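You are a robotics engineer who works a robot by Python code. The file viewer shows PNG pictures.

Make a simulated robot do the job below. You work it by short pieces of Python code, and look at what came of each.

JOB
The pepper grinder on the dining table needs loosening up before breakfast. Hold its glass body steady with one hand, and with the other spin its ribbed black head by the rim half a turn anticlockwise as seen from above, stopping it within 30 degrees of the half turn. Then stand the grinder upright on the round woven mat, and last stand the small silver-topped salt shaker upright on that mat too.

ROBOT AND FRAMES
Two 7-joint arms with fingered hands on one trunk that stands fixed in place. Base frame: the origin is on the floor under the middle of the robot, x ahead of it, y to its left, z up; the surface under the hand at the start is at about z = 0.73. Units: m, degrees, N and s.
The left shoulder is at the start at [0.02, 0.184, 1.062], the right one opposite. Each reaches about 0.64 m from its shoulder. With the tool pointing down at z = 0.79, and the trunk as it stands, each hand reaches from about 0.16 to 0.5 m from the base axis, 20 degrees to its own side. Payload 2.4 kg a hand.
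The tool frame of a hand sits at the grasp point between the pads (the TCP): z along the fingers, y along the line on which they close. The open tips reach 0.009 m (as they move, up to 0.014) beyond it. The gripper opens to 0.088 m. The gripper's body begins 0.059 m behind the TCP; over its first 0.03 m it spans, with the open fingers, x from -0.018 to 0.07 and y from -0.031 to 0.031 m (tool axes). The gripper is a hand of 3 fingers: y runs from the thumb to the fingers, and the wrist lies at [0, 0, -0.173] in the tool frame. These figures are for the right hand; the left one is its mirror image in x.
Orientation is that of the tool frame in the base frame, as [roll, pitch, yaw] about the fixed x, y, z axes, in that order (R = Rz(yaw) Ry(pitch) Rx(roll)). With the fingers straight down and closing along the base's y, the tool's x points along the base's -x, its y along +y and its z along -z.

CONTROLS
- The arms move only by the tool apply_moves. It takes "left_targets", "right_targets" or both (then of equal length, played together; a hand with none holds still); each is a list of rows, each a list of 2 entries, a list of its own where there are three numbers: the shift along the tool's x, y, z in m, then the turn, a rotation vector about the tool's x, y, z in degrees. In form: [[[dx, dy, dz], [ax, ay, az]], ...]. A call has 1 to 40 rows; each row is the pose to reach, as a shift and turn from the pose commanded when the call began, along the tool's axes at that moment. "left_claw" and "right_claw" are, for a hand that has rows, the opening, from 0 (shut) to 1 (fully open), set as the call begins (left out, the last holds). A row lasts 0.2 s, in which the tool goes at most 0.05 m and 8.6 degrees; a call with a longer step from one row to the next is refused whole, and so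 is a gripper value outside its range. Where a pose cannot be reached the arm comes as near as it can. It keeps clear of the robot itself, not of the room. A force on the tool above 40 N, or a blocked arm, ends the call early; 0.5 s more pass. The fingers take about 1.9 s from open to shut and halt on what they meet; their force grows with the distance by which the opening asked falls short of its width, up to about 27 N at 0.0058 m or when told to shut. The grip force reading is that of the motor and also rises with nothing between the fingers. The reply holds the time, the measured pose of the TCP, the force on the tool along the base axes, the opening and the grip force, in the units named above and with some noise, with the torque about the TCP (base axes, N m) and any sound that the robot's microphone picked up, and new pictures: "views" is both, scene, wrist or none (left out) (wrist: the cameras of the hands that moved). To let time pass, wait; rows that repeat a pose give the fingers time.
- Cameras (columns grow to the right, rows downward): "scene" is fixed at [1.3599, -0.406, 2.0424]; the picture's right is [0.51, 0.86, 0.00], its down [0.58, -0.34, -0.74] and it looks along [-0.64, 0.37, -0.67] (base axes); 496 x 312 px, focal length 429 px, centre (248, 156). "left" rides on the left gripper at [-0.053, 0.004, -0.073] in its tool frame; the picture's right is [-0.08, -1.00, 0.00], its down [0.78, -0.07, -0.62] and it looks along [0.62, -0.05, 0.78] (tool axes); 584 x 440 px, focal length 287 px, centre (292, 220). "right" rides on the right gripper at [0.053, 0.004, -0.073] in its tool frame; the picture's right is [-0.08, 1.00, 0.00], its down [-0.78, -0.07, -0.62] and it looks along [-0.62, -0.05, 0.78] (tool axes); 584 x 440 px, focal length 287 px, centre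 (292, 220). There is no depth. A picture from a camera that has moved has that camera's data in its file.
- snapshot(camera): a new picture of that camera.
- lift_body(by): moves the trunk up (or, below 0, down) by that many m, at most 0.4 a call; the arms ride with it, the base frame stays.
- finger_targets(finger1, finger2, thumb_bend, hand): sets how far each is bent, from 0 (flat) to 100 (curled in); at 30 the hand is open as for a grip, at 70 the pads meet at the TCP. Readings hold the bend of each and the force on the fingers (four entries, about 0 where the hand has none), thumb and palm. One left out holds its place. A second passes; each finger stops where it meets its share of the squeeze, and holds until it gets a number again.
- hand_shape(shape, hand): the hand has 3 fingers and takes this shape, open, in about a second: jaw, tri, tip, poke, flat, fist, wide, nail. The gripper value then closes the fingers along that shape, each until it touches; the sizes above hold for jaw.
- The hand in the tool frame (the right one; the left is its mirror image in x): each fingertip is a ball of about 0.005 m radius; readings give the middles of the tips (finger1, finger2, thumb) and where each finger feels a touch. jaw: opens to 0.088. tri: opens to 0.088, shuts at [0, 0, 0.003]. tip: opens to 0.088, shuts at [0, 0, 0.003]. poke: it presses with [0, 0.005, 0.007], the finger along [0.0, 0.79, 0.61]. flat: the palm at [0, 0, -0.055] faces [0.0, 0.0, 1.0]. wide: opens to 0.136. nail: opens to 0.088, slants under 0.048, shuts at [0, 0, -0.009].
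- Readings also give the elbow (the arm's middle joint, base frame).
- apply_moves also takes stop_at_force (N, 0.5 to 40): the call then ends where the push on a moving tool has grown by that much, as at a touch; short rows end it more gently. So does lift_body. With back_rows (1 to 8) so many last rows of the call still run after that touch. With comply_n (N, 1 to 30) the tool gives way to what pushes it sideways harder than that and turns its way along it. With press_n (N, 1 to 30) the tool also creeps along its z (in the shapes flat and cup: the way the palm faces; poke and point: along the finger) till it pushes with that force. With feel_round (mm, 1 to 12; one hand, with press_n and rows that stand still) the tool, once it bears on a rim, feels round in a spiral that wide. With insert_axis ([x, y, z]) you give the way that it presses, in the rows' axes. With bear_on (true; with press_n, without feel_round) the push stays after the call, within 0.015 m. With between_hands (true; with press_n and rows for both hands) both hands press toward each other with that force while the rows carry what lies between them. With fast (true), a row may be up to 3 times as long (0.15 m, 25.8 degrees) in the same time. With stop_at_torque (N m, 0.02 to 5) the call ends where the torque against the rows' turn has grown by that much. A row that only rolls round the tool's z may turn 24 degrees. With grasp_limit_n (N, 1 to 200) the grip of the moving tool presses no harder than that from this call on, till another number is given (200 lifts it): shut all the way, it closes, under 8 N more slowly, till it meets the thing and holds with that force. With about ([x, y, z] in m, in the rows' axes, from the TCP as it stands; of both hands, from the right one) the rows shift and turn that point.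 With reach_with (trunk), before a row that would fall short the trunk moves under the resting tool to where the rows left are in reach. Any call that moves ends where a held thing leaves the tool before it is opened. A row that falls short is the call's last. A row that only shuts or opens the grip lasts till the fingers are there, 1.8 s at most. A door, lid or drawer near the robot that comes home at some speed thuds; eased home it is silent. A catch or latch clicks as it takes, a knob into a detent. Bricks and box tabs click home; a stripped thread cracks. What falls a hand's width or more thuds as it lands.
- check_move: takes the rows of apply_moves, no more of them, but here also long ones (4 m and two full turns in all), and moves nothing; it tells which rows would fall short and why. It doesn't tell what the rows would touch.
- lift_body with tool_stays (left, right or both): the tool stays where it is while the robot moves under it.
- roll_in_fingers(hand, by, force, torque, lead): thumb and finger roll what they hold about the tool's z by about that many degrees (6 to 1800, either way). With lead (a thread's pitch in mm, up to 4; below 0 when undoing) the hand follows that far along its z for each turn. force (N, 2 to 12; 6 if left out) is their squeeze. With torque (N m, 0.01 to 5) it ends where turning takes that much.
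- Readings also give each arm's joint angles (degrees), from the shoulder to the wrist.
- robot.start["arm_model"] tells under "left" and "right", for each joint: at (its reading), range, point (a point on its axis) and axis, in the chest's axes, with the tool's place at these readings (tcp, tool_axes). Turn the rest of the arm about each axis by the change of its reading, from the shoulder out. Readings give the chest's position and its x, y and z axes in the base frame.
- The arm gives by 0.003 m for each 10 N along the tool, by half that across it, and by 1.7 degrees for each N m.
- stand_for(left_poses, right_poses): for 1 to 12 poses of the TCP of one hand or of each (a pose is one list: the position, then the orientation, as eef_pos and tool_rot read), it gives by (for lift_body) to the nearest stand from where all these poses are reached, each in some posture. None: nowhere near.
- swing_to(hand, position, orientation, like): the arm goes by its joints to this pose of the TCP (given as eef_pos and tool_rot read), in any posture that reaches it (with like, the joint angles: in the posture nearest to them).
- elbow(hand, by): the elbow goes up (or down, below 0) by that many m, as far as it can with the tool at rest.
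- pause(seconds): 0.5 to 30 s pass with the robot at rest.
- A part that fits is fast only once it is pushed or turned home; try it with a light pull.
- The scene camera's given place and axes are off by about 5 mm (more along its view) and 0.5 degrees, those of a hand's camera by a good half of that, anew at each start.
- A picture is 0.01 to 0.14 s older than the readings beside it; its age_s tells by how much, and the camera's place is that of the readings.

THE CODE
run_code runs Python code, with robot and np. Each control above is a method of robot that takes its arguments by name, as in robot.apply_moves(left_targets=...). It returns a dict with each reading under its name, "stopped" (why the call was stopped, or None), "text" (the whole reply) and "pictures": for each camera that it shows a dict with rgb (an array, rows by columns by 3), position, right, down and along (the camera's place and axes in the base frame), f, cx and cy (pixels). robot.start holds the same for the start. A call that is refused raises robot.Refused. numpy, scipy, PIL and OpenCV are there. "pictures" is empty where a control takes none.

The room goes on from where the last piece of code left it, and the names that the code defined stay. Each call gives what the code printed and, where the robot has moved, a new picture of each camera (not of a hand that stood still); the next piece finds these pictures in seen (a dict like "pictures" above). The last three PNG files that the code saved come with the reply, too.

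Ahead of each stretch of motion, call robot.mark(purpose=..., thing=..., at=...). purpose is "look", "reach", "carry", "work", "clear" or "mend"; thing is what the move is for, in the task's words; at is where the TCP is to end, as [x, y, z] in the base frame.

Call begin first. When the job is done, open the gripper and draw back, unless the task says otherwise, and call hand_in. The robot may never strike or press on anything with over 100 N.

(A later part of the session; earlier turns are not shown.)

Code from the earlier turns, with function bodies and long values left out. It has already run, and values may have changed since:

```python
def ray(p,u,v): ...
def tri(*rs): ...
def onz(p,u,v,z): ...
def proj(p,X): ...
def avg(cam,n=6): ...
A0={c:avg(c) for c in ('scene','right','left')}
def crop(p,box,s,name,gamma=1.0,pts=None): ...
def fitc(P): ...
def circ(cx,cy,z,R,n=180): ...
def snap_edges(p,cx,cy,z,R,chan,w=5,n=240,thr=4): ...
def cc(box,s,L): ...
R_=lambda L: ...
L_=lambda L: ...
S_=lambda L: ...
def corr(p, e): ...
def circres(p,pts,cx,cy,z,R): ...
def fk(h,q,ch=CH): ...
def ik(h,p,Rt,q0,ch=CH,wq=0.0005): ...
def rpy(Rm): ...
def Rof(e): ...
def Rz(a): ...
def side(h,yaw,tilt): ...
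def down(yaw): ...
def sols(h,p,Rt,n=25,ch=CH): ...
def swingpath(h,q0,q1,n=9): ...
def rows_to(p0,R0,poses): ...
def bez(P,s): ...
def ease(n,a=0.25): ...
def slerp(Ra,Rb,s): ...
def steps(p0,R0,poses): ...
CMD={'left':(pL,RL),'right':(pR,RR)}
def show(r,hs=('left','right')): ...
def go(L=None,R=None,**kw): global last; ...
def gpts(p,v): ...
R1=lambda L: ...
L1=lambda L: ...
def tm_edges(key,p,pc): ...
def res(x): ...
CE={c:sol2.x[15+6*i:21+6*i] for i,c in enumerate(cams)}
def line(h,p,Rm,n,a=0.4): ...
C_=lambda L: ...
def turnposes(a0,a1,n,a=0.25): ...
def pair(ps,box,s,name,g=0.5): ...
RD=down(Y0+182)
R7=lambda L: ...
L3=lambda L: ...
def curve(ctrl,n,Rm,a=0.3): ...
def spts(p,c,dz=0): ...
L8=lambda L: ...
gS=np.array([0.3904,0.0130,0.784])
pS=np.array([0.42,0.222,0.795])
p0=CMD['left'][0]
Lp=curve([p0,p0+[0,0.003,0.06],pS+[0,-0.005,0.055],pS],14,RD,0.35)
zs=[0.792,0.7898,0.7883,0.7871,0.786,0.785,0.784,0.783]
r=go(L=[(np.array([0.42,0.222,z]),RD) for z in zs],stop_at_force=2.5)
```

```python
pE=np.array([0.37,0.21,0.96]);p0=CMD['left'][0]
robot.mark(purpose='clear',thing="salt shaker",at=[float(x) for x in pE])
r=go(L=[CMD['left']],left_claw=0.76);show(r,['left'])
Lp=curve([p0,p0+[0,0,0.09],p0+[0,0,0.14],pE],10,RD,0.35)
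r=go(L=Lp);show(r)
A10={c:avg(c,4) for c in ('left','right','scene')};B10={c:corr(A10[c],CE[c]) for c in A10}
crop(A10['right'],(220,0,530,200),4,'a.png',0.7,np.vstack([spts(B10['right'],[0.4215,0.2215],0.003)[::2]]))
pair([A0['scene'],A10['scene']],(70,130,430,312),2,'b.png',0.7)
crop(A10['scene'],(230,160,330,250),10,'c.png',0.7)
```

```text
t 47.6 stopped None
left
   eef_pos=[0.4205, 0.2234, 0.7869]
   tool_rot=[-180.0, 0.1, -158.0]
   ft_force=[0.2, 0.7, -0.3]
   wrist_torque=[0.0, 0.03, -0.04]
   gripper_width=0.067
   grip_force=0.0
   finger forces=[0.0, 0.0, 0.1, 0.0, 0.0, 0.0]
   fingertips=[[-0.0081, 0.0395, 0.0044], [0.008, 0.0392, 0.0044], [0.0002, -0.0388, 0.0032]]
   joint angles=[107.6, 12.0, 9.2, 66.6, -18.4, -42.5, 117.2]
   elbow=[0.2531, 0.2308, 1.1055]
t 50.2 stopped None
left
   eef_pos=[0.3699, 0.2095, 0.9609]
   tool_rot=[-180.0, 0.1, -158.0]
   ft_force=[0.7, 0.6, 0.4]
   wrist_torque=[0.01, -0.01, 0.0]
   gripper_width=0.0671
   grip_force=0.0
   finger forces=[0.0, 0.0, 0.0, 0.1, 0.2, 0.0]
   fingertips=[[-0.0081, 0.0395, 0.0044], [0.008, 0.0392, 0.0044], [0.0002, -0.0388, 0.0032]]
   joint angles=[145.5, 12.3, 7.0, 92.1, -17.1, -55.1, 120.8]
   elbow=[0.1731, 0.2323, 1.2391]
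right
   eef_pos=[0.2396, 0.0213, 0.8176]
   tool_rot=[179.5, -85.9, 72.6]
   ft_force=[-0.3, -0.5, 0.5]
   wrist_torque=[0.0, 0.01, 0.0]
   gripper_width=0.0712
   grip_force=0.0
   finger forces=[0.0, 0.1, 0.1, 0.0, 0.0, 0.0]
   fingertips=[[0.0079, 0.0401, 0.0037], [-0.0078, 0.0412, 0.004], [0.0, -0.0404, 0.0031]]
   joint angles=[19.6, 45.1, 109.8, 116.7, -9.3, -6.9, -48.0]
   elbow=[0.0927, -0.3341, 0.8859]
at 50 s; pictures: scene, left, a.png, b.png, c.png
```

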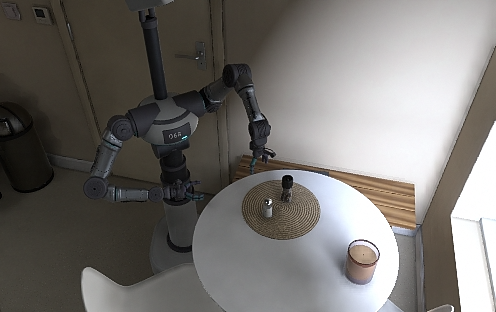

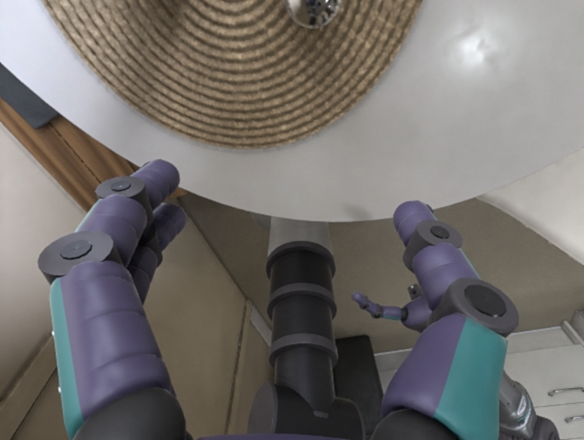

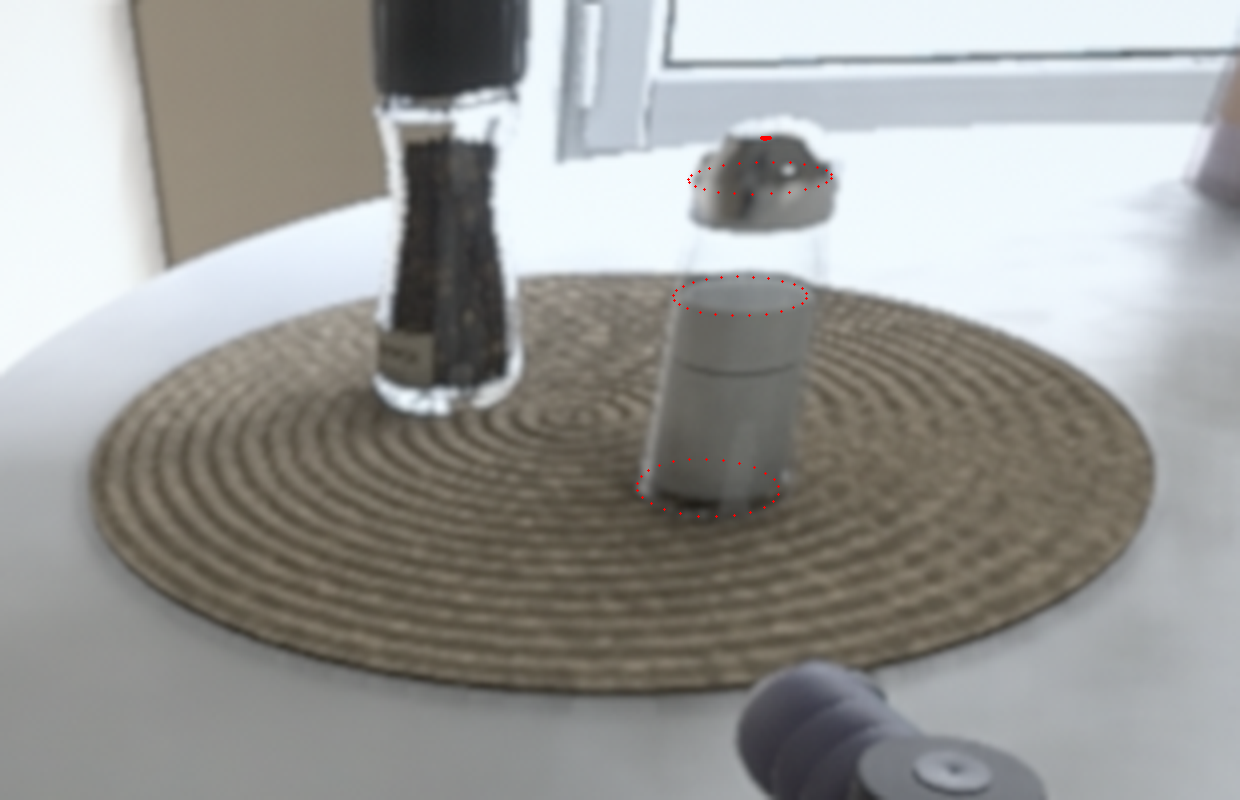

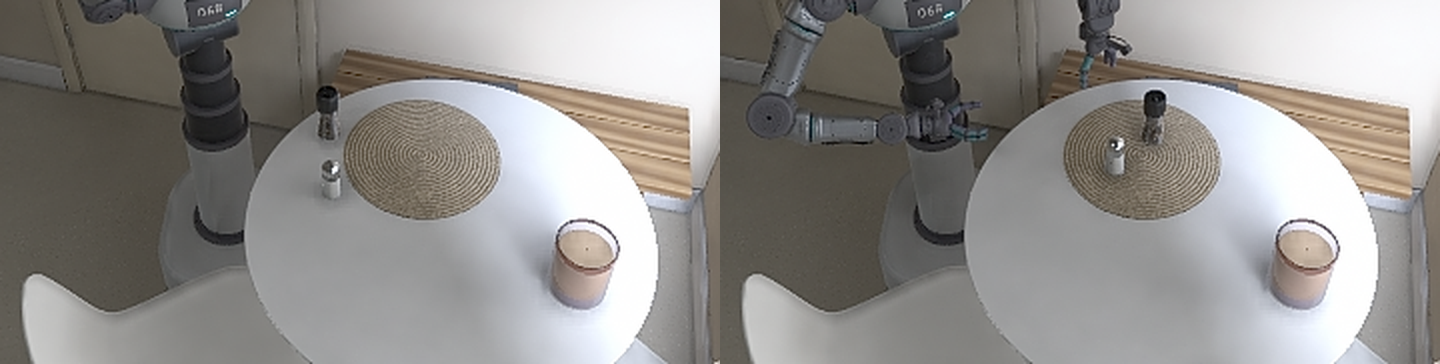

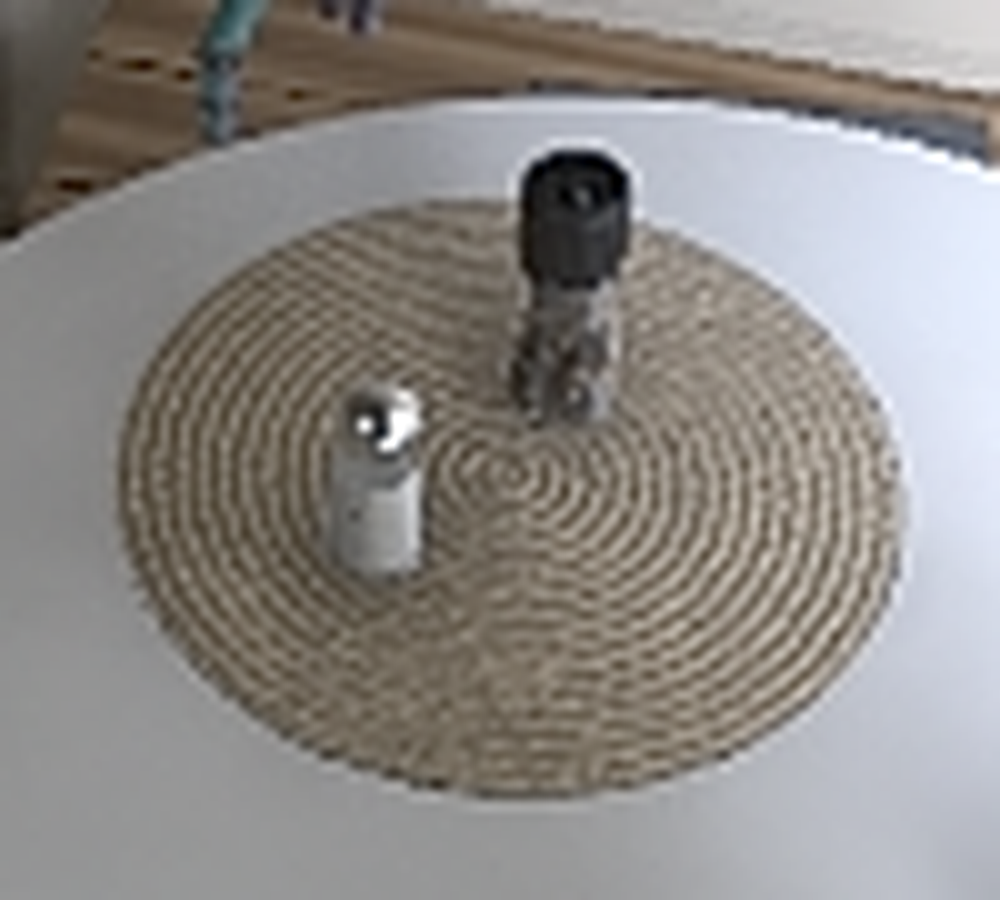

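Request:
hand_in()

```text
Handed in.
```

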